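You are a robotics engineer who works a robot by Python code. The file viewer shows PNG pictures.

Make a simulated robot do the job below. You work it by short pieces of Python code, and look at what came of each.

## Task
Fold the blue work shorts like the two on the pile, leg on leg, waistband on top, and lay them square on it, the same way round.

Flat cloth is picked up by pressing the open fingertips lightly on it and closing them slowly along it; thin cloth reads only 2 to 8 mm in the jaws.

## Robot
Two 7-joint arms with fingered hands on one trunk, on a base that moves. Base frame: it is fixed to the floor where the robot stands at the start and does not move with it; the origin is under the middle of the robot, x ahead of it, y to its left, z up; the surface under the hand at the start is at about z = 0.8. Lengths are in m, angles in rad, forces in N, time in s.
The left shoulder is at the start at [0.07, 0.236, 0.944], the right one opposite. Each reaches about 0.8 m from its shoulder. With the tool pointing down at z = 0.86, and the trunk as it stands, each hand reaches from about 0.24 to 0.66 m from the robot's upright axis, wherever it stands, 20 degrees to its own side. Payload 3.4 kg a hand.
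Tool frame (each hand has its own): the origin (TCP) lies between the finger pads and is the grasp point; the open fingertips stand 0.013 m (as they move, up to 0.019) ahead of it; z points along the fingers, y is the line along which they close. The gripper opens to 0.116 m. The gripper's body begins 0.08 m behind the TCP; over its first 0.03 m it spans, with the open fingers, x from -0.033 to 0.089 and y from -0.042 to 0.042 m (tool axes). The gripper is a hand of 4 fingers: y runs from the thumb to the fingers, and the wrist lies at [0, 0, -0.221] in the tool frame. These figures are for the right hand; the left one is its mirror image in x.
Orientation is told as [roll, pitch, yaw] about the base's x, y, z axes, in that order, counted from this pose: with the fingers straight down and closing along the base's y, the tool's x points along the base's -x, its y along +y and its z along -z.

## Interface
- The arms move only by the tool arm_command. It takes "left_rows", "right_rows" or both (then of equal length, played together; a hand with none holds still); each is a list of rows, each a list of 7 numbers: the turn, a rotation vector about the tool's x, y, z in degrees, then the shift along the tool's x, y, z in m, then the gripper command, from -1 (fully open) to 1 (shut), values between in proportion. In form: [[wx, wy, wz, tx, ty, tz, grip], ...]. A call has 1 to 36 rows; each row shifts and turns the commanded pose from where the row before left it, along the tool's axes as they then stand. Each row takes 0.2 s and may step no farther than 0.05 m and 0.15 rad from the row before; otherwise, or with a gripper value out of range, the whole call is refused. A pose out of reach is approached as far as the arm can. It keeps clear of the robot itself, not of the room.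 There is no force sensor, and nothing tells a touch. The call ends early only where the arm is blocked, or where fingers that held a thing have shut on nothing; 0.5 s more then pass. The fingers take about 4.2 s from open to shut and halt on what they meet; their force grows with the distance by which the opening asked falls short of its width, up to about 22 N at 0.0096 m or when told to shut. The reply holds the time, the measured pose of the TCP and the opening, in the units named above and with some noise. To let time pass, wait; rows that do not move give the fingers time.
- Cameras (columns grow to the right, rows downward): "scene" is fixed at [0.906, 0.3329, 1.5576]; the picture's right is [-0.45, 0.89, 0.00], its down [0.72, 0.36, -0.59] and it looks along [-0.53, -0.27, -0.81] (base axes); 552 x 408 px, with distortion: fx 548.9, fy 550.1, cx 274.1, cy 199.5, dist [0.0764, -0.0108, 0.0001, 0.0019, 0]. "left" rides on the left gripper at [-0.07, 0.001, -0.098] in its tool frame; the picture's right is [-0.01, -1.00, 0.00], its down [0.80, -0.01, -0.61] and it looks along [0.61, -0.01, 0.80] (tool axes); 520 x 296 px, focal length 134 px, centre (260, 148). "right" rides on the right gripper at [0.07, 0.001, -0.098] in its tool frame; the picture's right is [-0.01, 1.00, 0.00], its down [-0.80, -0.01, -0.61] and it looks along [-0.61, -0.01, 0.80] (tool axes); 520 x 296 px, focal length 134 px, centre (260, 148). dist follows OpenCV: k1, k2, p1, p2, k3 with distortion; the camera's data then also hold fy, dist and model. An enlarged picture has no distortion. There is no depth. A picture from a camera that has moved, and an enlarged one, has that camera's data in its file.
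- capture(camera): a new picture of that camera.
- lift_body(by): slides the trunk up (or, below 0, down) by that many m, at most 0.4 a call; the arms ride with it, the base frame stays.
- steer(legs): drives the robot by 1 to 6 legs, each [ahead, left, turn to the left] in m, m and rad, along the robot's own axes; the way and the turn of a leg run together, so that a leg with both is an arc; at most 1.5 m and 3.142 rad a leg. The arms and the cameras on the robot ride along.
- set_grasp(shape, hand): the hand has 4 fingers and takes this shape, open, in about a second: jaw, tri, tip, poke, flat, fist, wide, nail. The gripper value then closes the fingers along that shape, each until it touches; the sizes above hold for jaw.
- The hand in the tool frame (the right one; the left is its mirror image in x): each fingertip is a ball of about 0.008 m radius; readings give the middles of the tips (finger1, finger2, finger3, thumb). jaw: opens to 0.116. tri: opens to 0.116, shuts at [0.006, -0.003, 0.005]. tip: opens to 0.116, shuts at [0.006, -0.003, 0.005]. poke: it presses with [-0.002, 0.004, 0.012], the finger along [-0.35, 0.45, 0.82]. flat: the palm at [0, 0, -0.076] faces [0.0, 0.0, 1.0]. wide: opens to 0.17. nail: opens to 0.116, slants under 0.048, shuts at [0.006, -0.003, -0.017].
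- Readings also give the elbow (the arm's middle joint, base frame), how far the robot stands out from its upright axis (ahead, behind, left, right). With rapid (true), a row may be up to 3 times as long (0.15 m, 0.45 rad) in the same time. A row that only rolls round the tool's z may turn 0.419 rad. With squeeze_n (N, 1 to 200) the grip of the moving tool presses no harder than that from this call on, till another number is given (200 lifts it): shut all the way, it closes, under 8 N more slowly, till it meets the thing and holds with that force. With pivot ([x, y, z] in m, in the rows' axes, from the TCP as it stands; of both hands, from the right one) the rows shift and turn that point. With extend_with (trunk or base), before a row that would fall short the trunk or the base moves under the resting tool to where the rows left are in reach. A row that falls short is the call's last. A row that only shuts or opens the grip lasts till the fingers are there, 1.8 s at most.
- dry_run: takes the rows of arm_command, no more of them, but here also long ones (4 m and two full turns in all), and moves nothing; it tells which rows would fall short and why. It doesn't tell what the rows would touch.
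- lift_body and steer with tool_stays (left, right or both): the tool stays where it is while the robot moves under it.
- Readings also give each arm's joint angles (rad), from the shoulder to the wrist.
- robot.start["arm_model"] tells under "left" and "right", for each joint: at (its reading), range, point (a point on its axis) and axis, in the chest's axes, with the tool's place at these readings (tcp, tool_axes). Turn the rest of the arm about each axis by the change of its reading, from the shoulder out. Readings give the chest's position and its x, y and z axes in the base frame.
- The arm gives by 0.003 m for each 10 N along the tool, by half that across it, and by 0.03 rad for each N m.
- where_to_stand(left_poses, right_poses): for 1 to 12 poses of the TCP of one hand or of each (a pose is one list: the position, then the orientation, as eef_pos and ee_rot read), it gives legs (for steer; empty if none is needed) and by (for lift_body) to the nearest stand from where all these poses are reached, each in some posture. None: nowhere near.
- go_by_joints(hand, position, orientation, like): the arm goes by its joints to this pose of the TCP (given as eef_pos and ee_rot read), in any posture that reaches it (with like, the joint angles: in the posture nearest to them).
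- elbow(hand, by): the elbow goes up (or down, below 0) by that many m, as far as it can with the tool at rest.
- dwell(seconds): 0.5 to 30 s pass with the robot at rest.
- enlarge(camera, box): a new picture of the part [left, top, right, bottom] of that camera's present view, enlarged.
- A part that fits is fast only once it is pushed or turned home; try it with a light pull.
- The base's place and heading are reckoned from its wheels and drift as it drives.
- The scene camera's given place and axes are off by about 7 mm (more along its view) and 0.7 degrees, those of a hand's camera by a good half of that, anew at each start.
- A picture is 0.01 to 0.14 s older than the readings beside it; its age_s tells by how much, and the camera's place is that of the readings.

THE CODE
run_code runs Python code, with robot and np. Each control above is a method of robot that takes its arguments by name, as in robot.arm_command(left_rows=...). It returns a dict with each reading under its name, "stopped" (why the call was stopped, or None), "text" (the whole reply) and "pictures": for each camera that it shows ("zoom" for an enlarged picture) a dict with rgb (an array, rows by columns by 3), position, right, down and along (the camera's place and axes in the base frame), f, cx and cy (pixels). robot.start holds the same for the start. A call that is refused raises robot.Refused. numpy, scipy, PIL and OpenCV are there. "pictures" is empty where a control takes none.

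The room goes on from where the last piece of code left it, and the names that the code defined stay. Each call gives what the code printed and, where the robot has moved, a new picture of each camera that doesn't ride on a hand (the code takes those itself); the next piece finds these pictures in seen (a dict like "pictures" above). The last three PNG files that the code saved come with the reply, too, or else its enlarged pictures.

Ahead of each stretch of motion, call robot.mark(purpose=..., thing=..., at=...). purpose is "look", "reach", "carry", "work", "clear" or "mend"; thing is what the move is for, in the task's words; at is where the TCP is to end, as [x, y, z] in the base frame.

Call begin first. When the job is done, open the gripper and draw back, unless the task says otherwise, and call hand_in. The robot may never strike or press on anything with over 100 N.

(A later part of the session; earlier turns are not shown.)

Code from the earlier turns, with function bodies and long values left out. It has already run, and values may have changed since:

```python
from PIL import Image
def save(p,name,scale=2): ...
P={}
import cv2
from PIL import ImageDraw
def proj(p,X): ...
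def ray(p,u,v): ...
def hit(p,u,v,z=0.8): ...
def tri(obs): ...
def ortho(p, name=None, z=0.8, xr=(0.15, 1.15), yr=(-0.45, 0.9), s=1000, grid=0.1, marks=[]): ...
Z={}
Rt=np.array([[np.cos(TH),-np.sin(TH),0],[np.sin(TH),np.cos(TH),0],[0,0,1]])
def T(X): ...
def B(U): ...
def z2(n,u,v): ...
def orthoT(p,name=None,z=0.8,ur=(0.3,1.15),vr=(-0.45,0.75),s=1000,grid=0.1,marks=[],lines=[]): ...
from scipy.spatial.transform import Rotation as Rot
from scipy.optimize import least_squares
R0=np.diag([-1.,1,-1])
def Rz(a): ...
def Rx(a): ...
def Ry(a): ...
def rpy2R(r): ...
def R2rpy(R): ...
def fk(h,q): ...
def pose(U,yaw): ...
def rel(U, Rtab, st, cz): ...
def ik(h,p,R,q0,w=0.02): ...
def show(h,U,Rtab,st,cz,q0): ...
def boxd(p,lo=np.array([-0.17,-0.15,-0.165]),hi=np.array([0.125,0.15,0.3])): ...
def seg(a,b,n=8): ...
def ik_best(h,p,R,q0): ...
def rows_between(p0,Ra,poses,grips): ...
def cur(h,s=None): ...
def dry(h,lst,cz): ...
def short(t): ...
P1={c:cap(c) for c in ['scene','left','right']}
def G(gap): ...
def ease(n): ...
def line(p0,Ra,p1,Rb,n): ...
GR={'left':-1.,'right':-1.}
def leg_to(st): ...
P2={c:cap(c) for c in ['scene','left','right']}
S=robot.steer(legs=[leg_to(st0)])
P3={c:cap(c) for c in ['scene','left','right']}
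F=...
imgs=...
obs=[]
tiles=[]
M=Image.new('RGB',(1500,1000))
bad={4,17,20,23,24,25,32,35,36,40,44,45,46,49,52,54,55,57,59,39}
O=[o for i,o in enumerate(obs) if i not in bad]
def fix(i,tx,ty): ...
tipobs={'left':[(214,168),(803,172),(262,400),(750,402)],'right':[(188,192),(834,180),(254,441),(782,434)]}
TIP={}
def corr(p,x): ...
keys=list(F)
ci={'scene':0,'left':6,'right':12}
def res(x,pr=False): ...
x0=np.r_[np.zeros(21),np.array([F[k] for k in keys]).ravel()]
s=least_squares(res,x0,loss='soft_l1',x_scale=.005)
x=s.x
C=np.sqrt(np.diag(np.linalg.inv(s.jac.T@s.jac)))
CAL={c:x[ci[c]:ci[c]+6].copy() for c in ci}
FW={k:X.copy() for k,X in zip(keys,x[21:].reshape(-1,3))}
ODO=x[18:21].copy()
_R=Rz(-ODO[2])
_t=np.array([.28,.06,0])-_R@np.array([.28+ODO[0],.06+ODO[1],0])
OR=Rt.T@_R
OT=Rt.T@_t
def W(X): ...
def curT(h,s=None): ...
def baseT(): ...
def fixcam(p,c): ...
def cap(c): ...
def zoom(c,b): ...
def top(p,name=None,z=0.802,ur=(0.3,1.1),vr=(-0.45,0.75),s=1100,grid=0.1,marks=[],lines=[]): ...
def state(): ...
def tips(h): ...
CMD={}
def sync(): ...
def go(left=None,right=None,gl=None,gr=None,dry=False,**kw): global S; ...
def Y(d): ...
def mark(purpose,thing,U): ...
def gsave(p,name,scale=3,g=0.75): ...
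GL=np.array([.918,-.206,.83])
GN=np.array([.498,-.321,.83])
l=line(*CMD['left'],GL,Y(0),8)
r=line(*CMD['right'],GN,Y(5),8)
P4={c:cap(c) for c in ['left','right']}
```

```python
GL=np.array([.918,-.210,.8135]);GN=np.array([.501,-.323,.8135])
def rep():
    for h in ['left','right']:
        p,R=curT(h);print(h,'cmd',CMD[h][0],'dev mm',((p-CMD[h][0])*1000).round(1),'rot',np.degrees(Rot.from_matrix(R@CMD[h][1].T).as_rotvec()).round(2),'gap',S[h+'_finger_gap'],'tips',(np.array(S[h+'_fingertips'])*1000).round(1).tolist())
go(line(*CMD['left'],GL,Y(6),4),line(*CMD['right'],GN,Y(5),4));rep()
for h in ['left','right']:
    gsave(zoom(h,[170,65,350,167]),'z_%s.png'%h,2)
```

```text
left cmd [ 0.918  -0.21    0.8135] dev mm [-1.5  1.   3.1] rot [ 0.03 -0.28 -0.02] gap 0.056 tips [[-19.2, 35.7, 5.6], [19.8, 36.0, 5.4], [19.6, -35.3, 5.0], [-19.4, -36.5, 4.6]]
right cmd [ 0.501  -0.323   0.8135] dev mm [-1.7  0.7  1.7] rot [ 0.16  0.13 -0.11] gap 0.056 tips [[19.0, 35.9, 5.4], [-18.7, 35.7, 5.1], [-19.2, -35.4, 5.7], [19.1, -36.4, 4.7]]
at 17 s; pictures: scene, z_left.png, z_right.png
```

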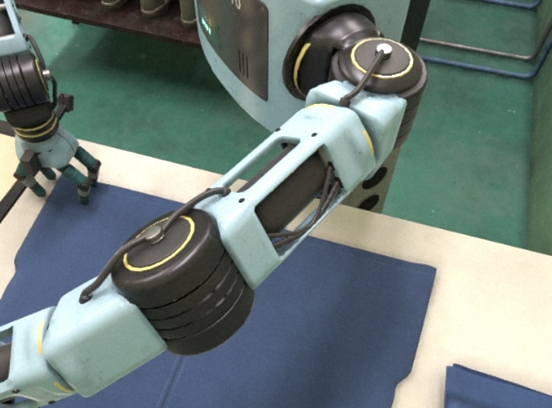

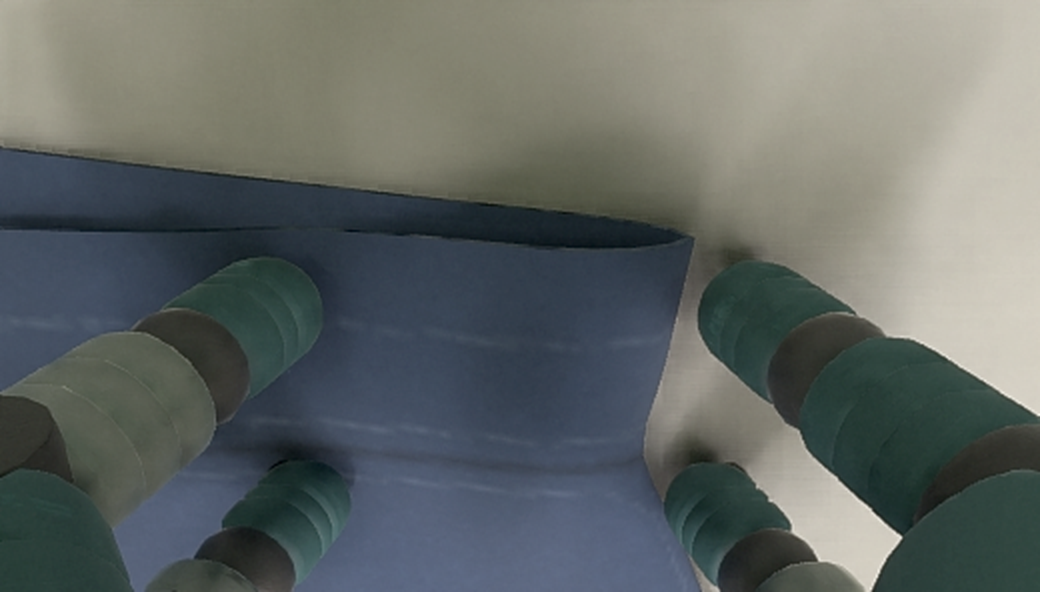

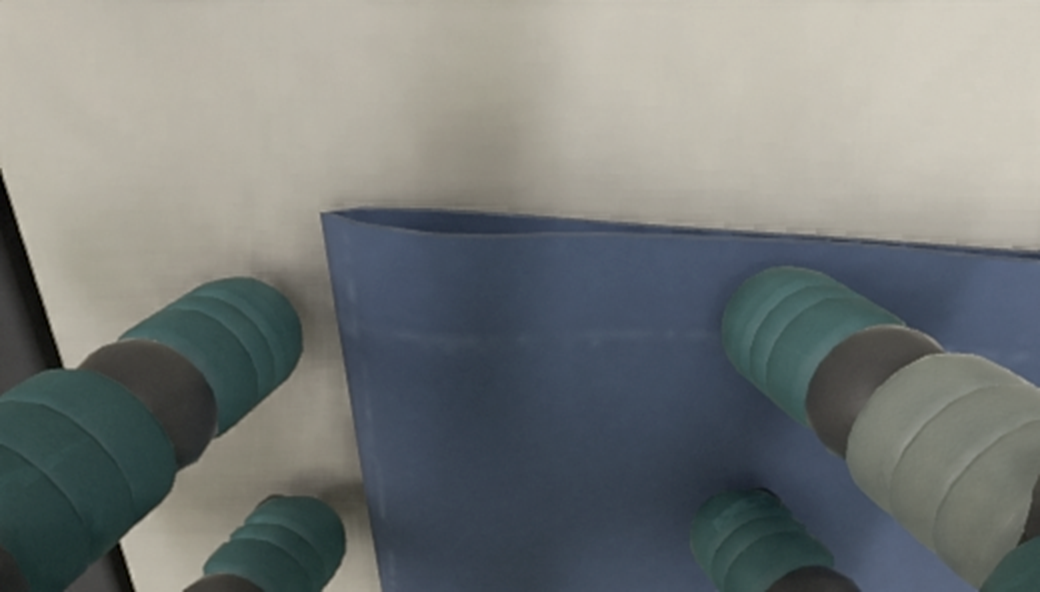

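```python
GL[2]=.8122;GN[2]=.8105
go([(GL,Y(6))],[(GN,Y(5))]);rep()
for h in ['left','right']:
    gsave(zoom(h,[170,65,350,167]),'z_%s.png'%h,2)
```

```text
left cmd [ 0.918  -0.21    0.8122] dev mm [-1.8  0.9  3.4] rot [ 0.26 -0.26  0.1 ] gap 0.0558 tips [[-18.7, 35.2, 3.4], [18.7, 35.7, 3.7], [19.6, -35.3, 5.0], [-19.4, -36.5, 4.6]]
right cmd [ 0.501  -0.323   0.8105] dev mm [-1.5  0.8  3.8] rot [0.51 0.05 0.12] gap 0.056 tips [[19.0, 36.9, 4.4], [-19.0, 36.3, 4.0], [-19.2, -35.4, 5.7], [19.1, -36.4, 4.7]]
at 18 s; pictures: scene, z_left.png, z_right.png
```

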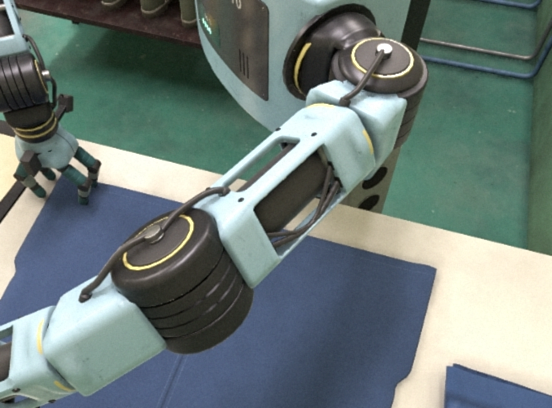

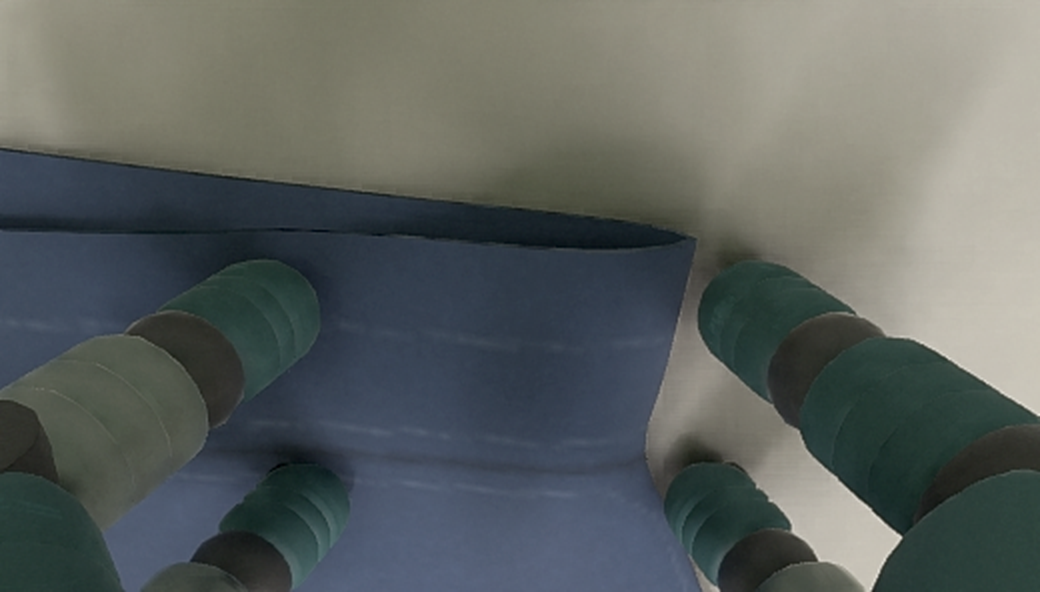

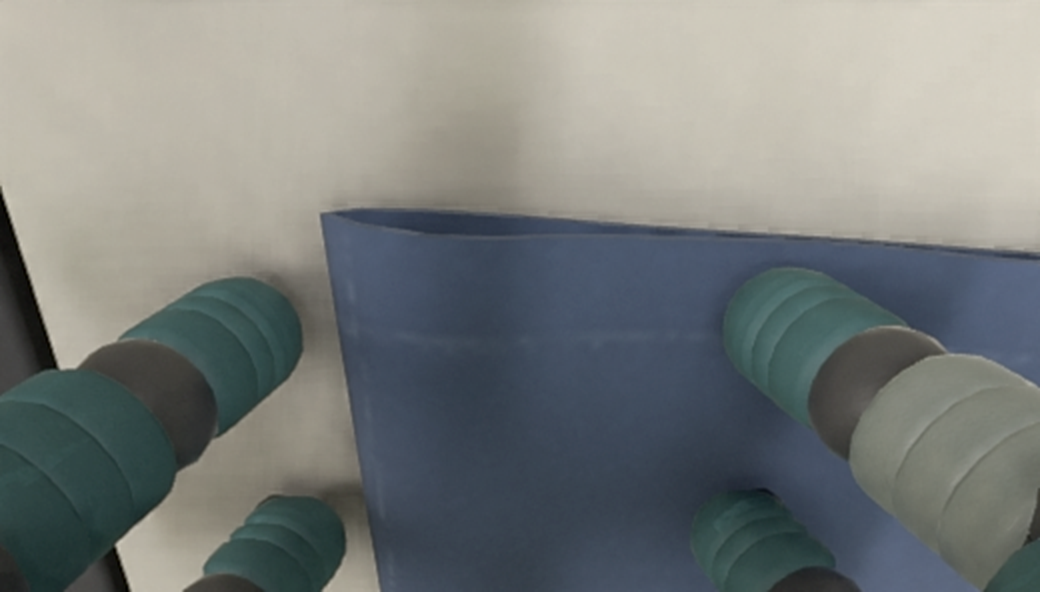

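```python
def pinch(U,Rg,g0,g1,n,dirv,frac=0.5,dz=0):
    gs=np.linspace(g0,g1,n+1)[1:]
    return [(np.array(U)+np.array(dirv)*(g0-g)*frac+[0,0,dz],Rg) for g in gs],[G(g) for g in gs]
RL1=Rx(np.radians(2))@Y(6);RR1=Rx(np.radians(2))@Y(5)
dL=Rz(np.radians(6))@[0,1,0];dR=Rz(np.radians(5))@[0,1,0]
l,gl=pinch(GL,RL1,.056,.028,7,dL,dz=-.001);r,gr=pinch(GN,RR1,.056,.028,7,dR,dz=-.0005)
go(l,r,gl,gr);rep()
for h in ['left','right']:
    gsave(zoom(h,[170,65,350,167]),'z_%s.png'%h,2)
```

```text
left cmd [ 0.9165 -0.1961  0.8112] dev mm [-1.8 -0.6  4.9] rot [-0.23 -0.39  0.21] gap 0.0288 tips [[-19.2, 22.2, 5.0], [18.9, 22.5, 5.0], [19.4, -23.5, 4.8], [-19.7, -23.2, 4.6]]
right cmd [ 0.4998 -0.3091  0.81  ] dev mm [-1.2  0.2  4.9] rot [-0.28  0.04  0.13] gap 0.0276 tips [[19.0, 23.2, 4.7], [-18.6, 23.3, 5.2], [-18.3, -23.1, 5.7], [19.4, -22.7, 5.3]]
at 20 s; pictures: scene, z_left.png, z_right.png
```

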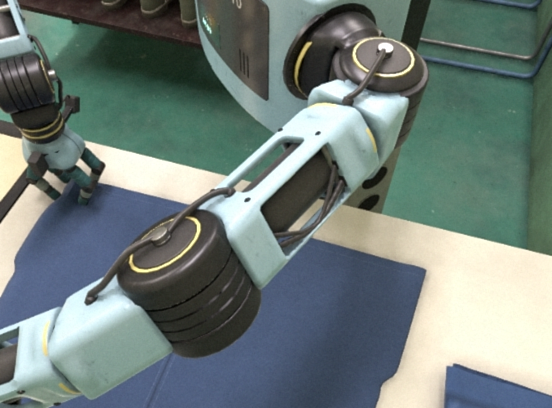

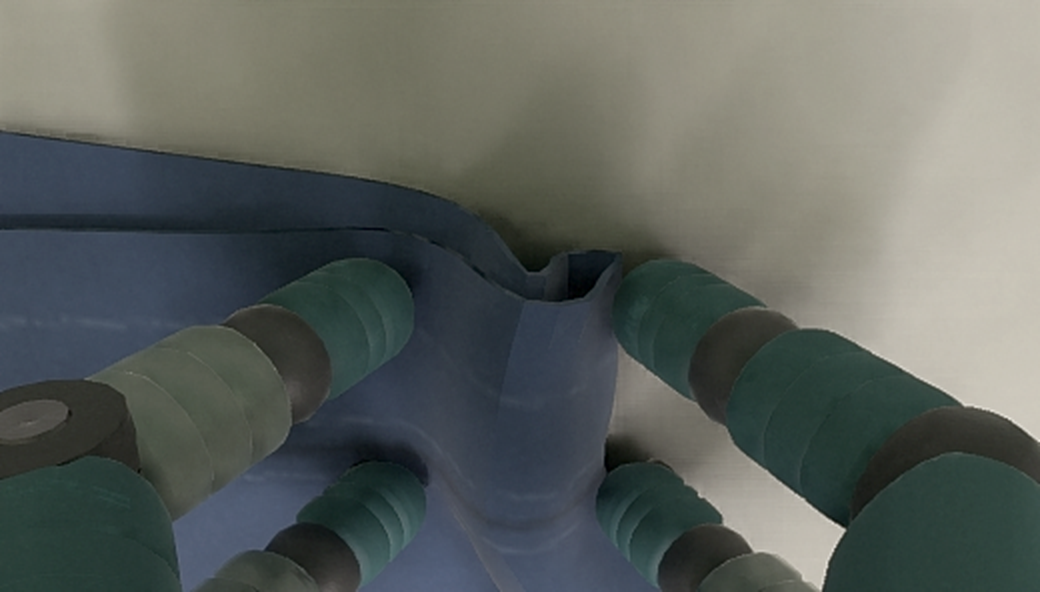

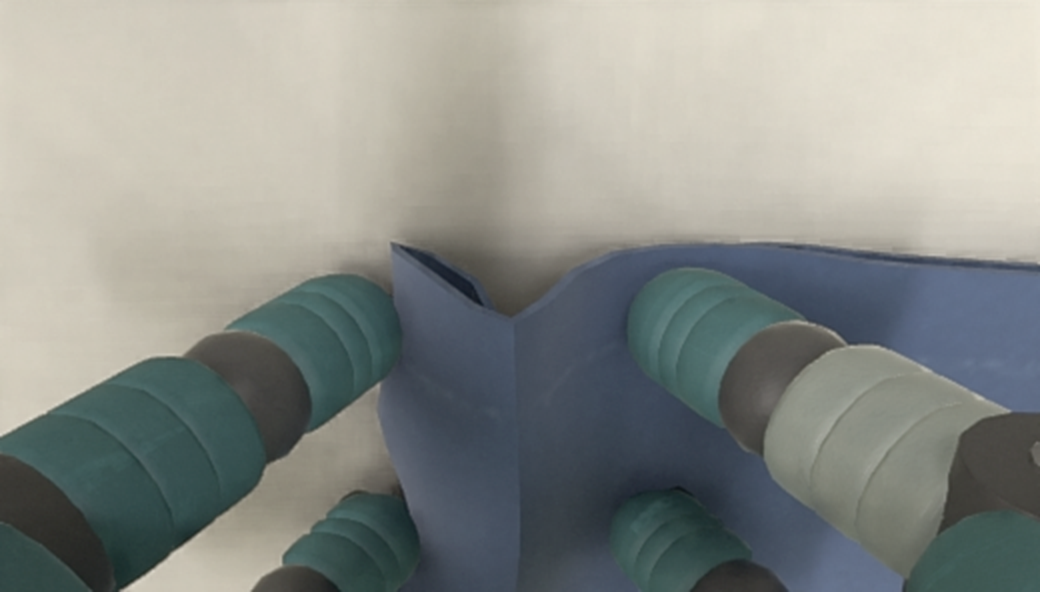

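```python
OUT=np.array([FW[k][:2] for k in ['wR','hemRo','hemRi','crotch','hemLi','hemLo','wL','wR']])
P5={c:cap(c) for c in ['scene','left','right']}
top(P5['scene'],'o_scene.png',lines=[OUT]);top(P5['left'],'o_left.png',lines=[OUT]);gsave(P5['right'],'right.png')
```

```text
at 20 s; pictures: o_scene.png, o_left.png, right.png
```

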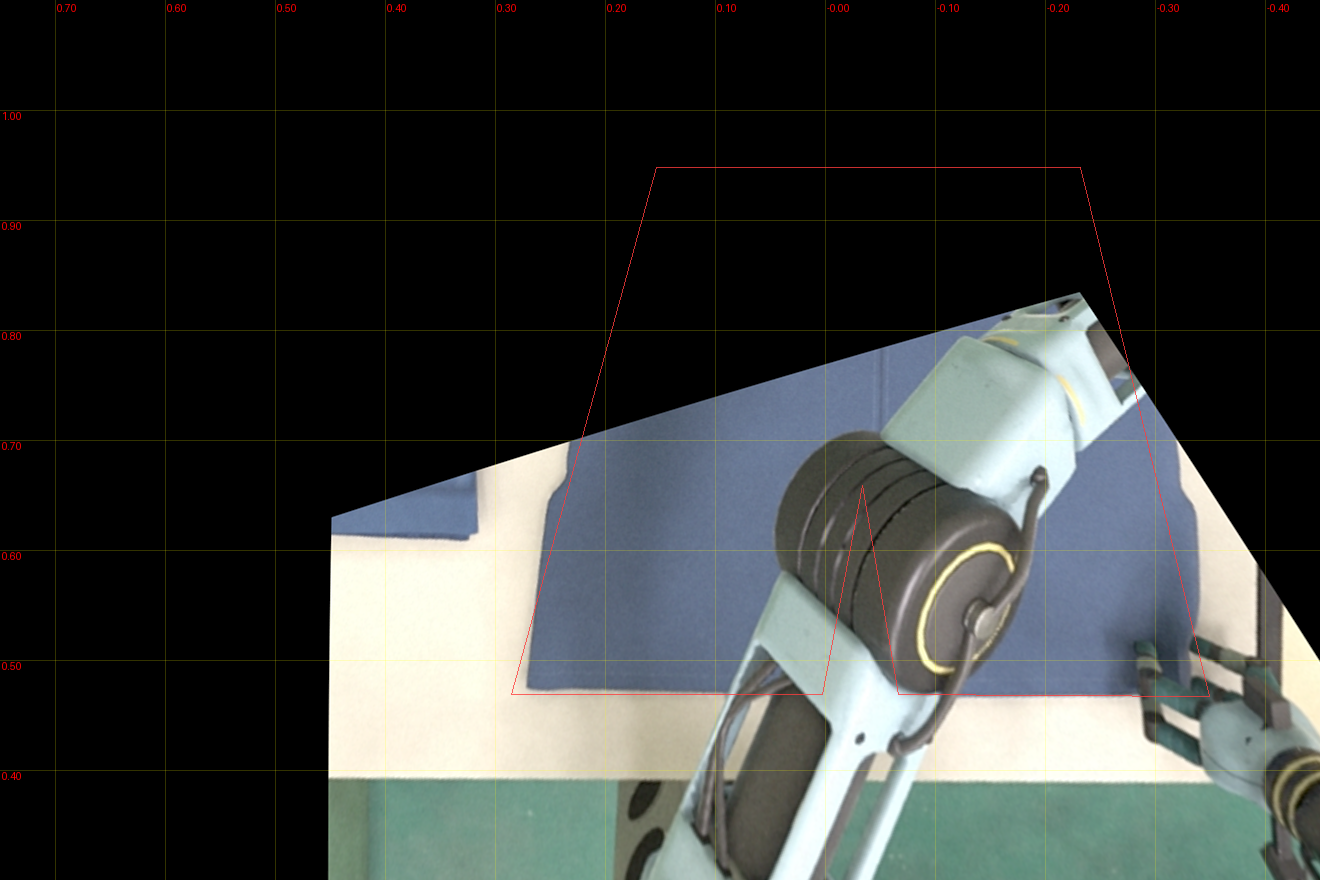

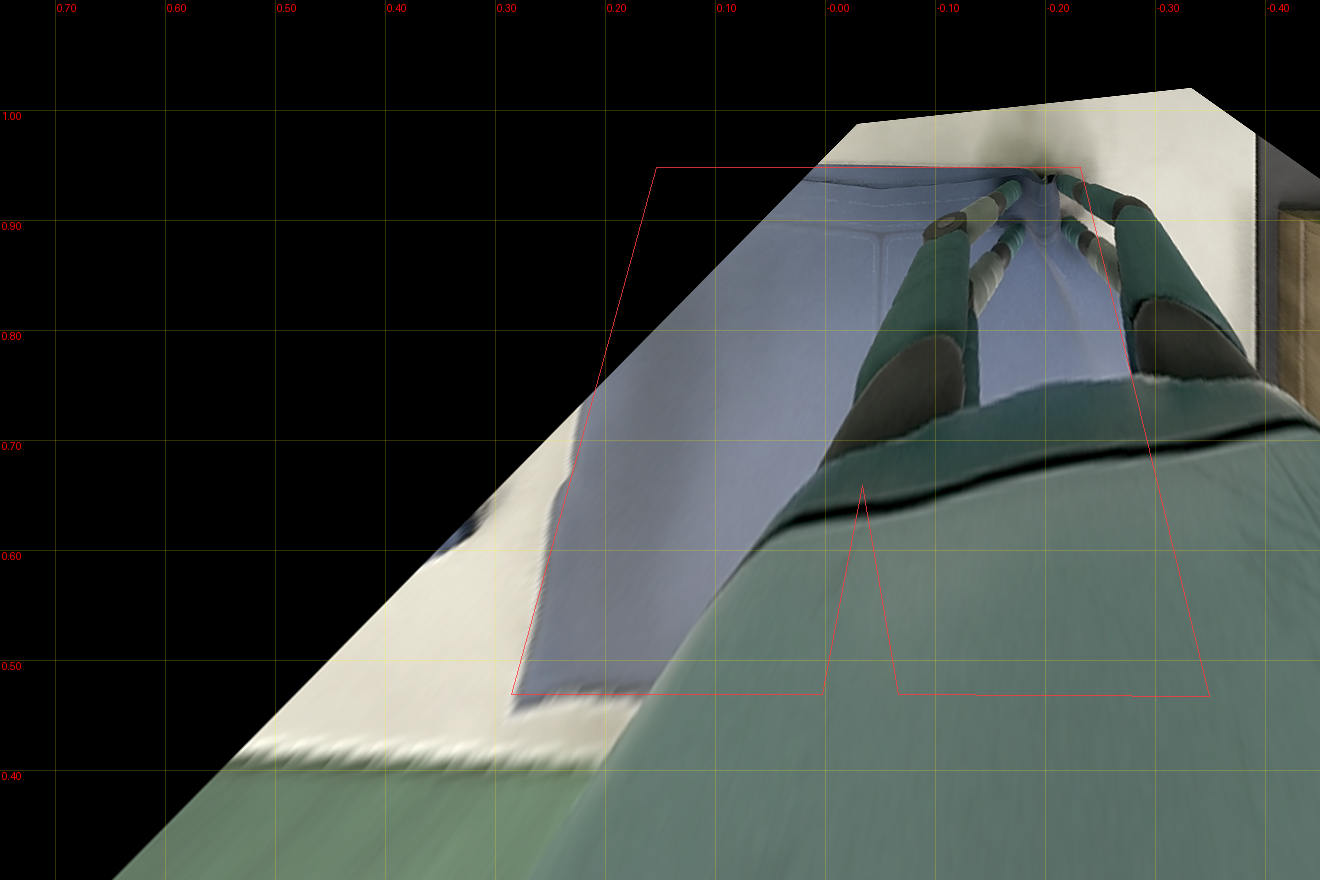

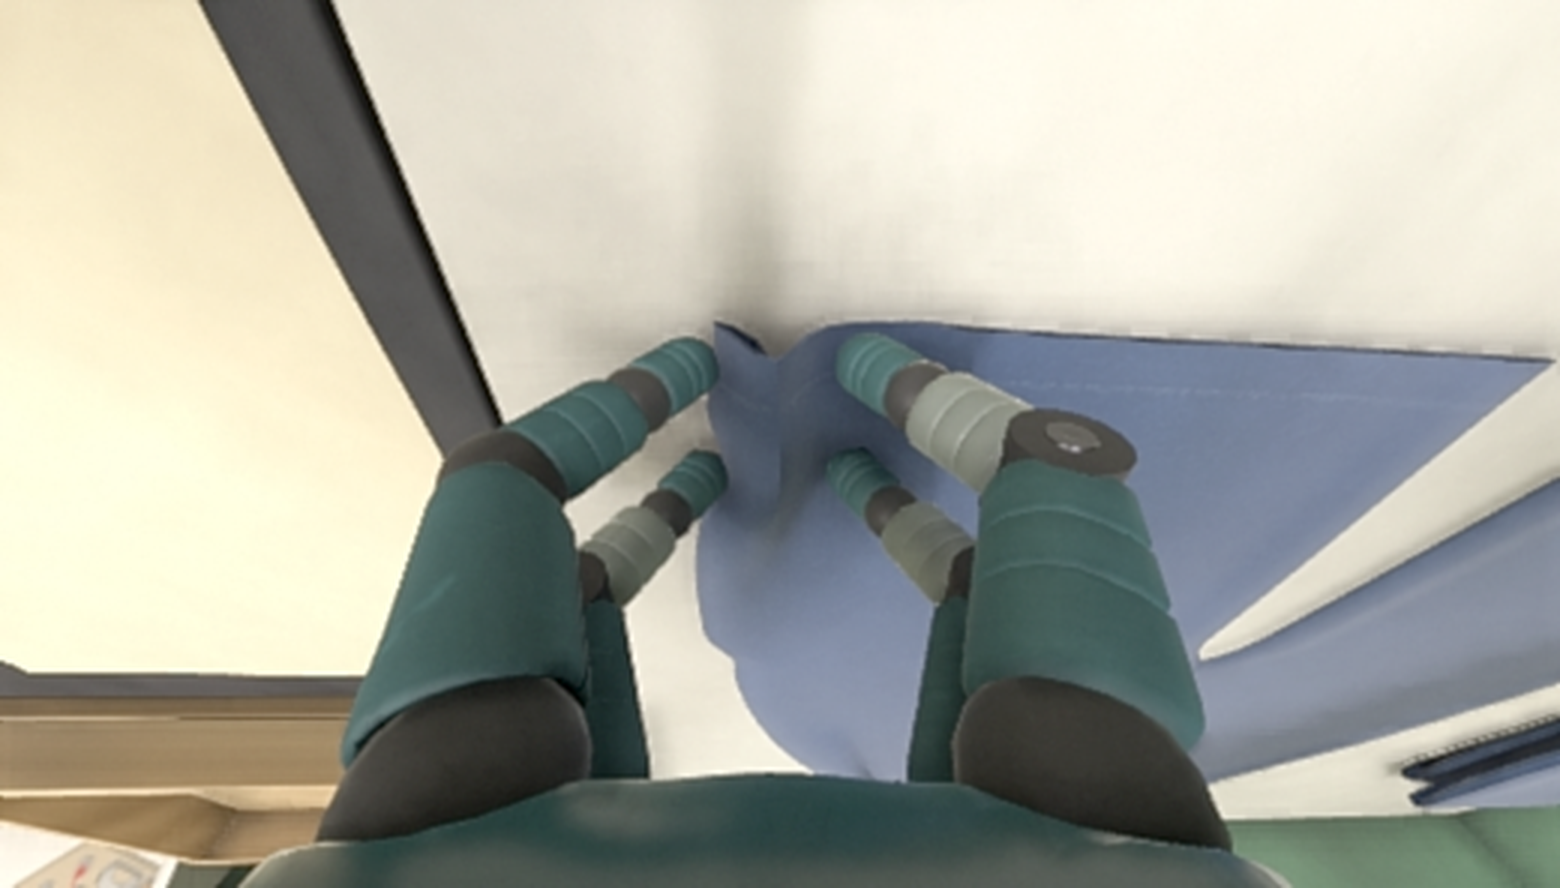

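```python
l,gl=pinch(CMD['left'][0],RL1,.028,.008,5,dL);r,gr=pinch(CMD['right'][0],RR1,.028,.008,5,dR)
go(l+[l[-1]],r+[r[-1]],gl+[1],gr+[1]);rep()
for h in ['left','right']:
    gsave(zoom(h,[200,80,320,160]),'z_%s.png'%h,2)
top(cap('scene'),'o_scene.png',lines=[OUT])
```

```text
left cmd [ 0.9155 -0.1861  0.8112] dev mm [-1.7 -0.6  2.7] rot [-0.23 -0.39  0.1 ] gap 0.015 tips [[-19.0, 7.5, 0.5], [18.7, 8.2, 0.9], [18.8, -9.2, 1.8], [-18.7, -11.1, 1.6]]
right cmd [ 0.4989 -0.2991  0.81  ] dev mm [-1.2 -0.2  2.1] rot [-0.21 -0.13  0.18] gap 0.0146 tips [[18.6, 7.7, 1.9], [-18.9, 7.2, 0.6], [-18.9, -7.4, 0.9], [17.8, -9.8, 2.7]]
at 23 s; pictures: scene, z_left.png, z_right.png, o_scene.png
```

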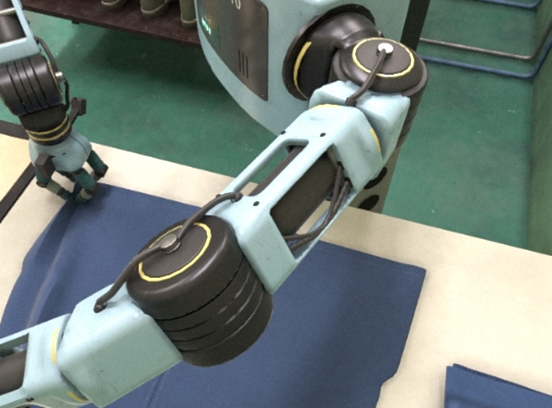

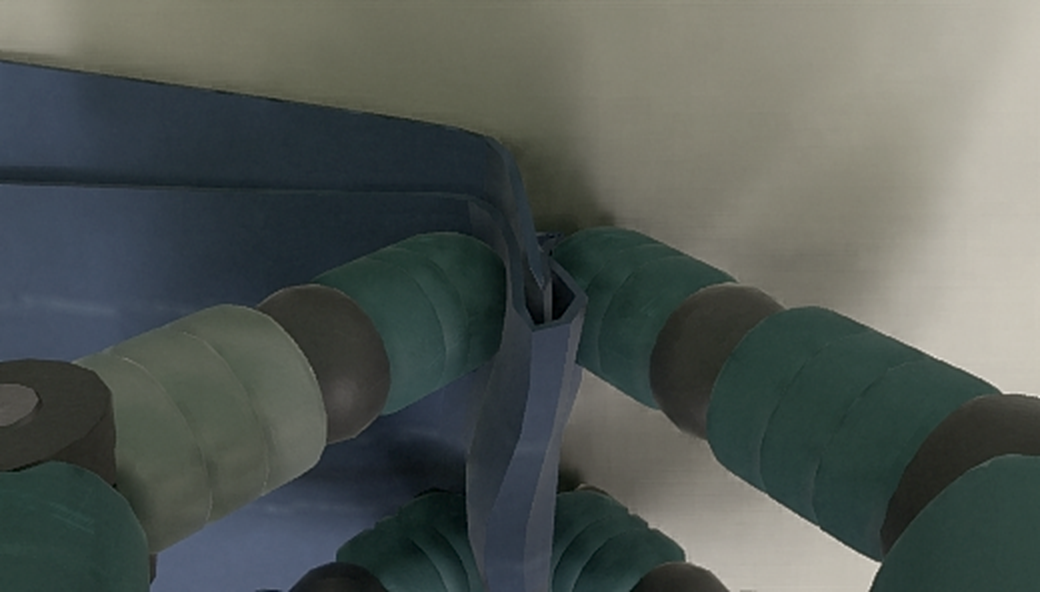

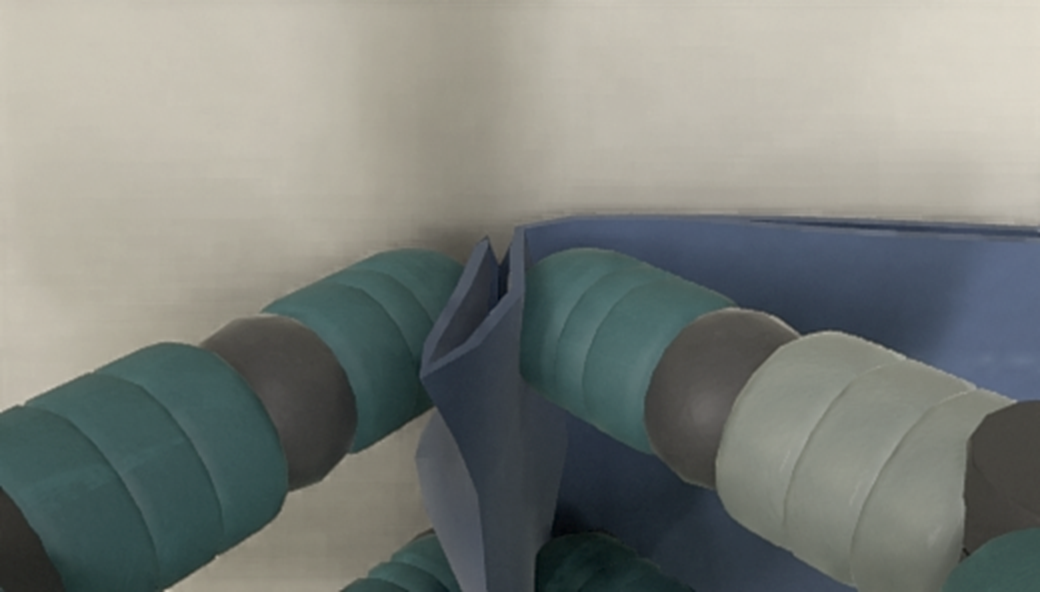

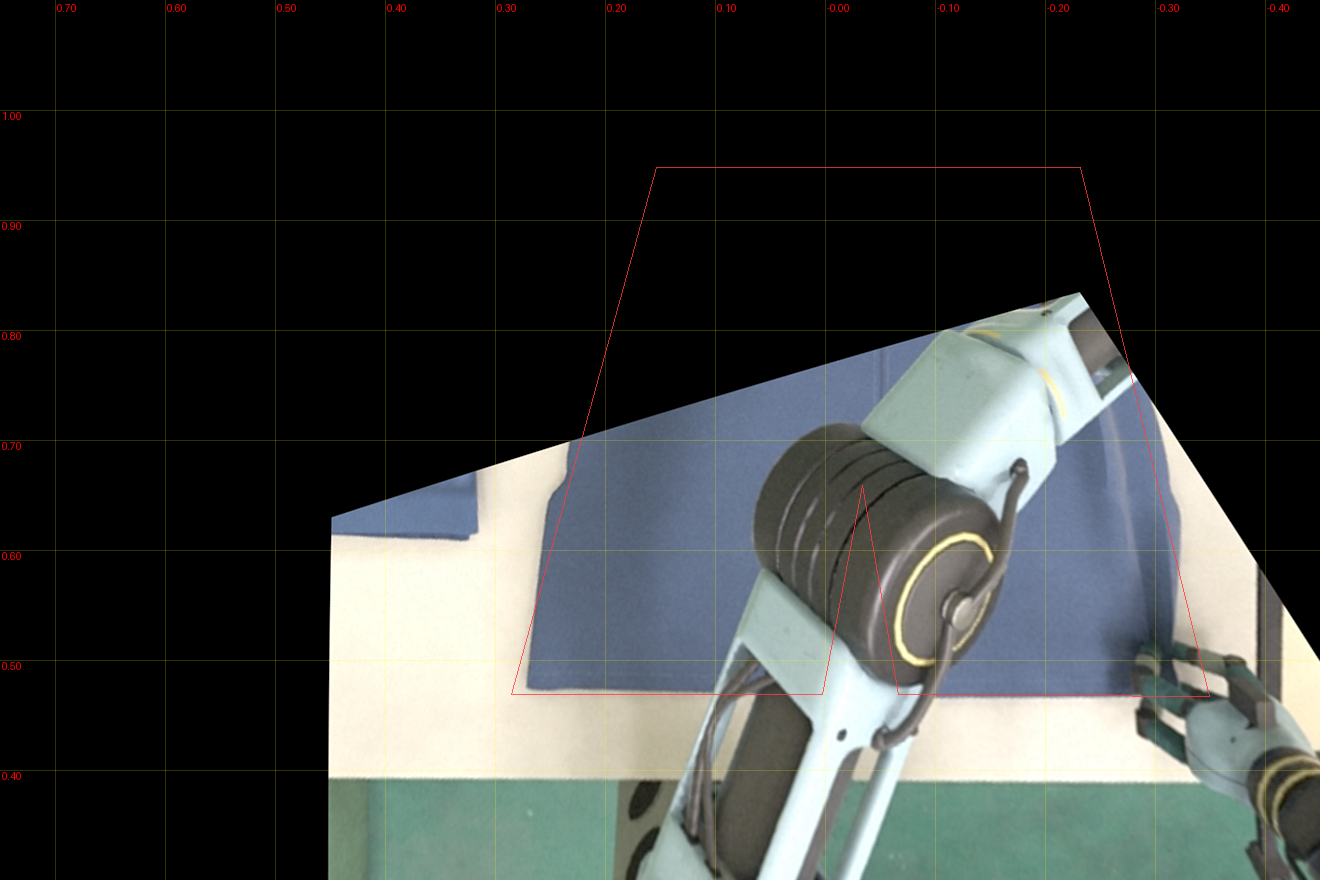

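```python
def RX(d): return Rx(np.radians(d))
def RY(d): return Ry(np.radians(d))
mark('work','fold the right leg of the shorts on the left leg',[.912,.09,.825])
l=line(*CMD['left'],[.912,-.155,.872],RX(-18)@Y(2),12);r=line(*CMD['right'],[.503,-.17,.99],Y(0),12)
print(go(l,r,dry=True).split('\n')[0])
go(l,r);state()
P6={c:cap(c) for c in ['scene','left','right']}
gsave(P6['left'],'left.png');gsave(P6['right'],'right.png')
```

```text
every row is in reach
left [ 0.9106 -0.1536  0.8727] rpy [-18.    0.5   1.9] gap 0.0132 q [1.803, 0.955, -2.084, 1.464, -1.262, 0.976, -0.41] elb [0.77 0.18 1.17]
right [ 0.502  -0.1687  0.9903] rpy [ 0.1 -0.1 -0.1] gap 0.0124 q [2.155, 0.291, -1.759, 2.152, -1.096, 1.272, 2.569] elb [ 0.32 -0.4   1.29]
t 25.6 base [0.291  0.0115] -42.0 chest z 1.1435 stopped None
at 26 s; pictures: scene, left.png, right.png
```

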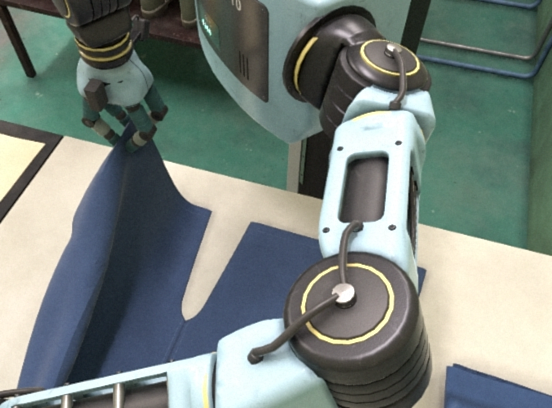

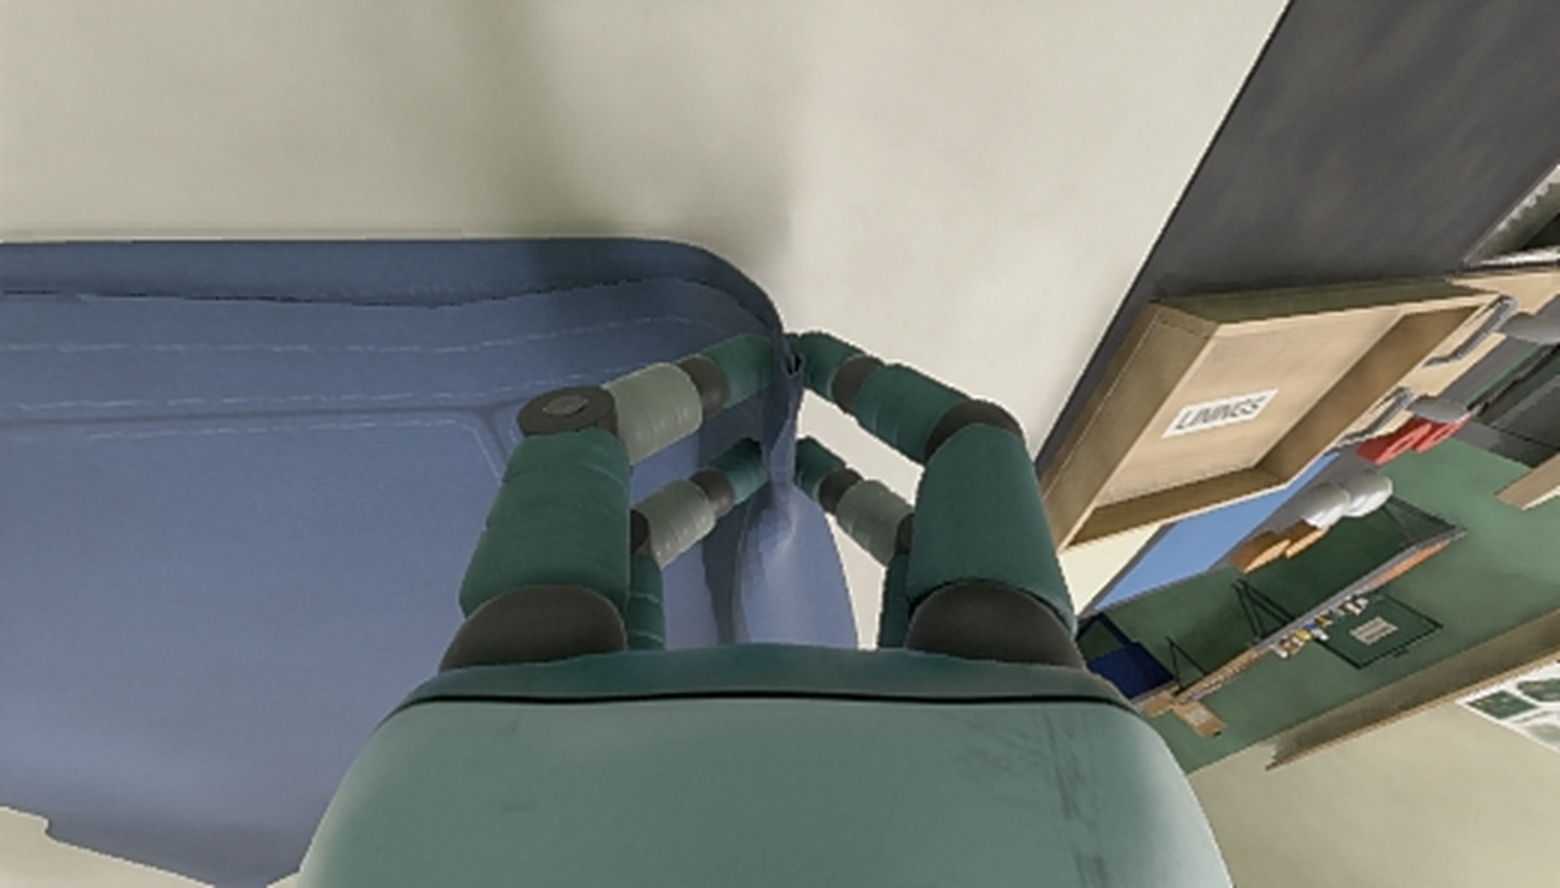

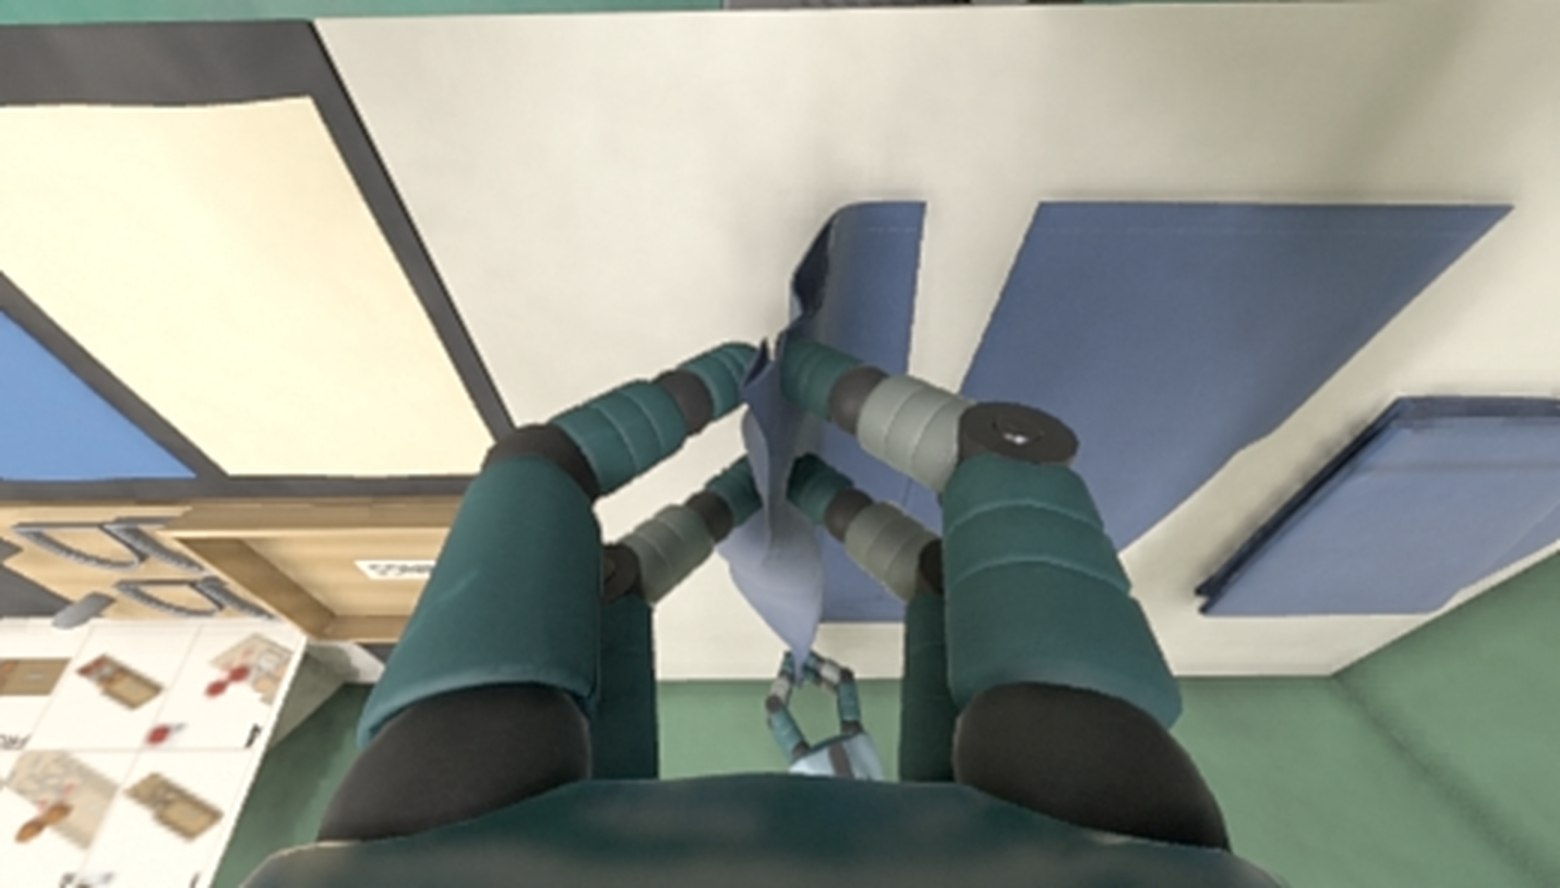

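```python
def legT(du,dv,dd=0):
    b=baseT();d=Rz(b[2]).T@np.array([du,dv,0]);a=np.radians(dd)
    if abs(a)>1e-4: d=Rz(-a/2)@d/(np.sin(a/2)/(a/2))
    return [float(d[0]),float(d[1]),float(a)]
S=robot.steer(legs=[legT(0,.21)]);sync();state()
P7={c:cap(c) for c in ['scene','left','right']}
gsave(P7['left'],'left.png');gsave(P7['right'],'right.png');top(P7['scene'],'o_scene.png',lines=[OUT])
```

```text
left [0.9095 0.0506 0.8726] rpy [-18.1   0.4   2. ] gap 0.0132 q [1.803, 0.955, -2.084, 1.466, -1.262, 0.976, -0.408] elb [0.77 0.38 1.17]
right [0.501  0.0344 0.99  ] rpy [ 0.1 -0.1  0.2] gap 0.0124 q [2.154, 0.291, -1.759, 2.152, -1.096, 1.274, 2.567] elb [ 0.32 -0.2   1.29]
t 31.4 base [0.2857 0.2147] -42.0 chest z 1.1435 stopped None
at 32 s; pictures: scene, left.png, right.png, o_scene.png
```

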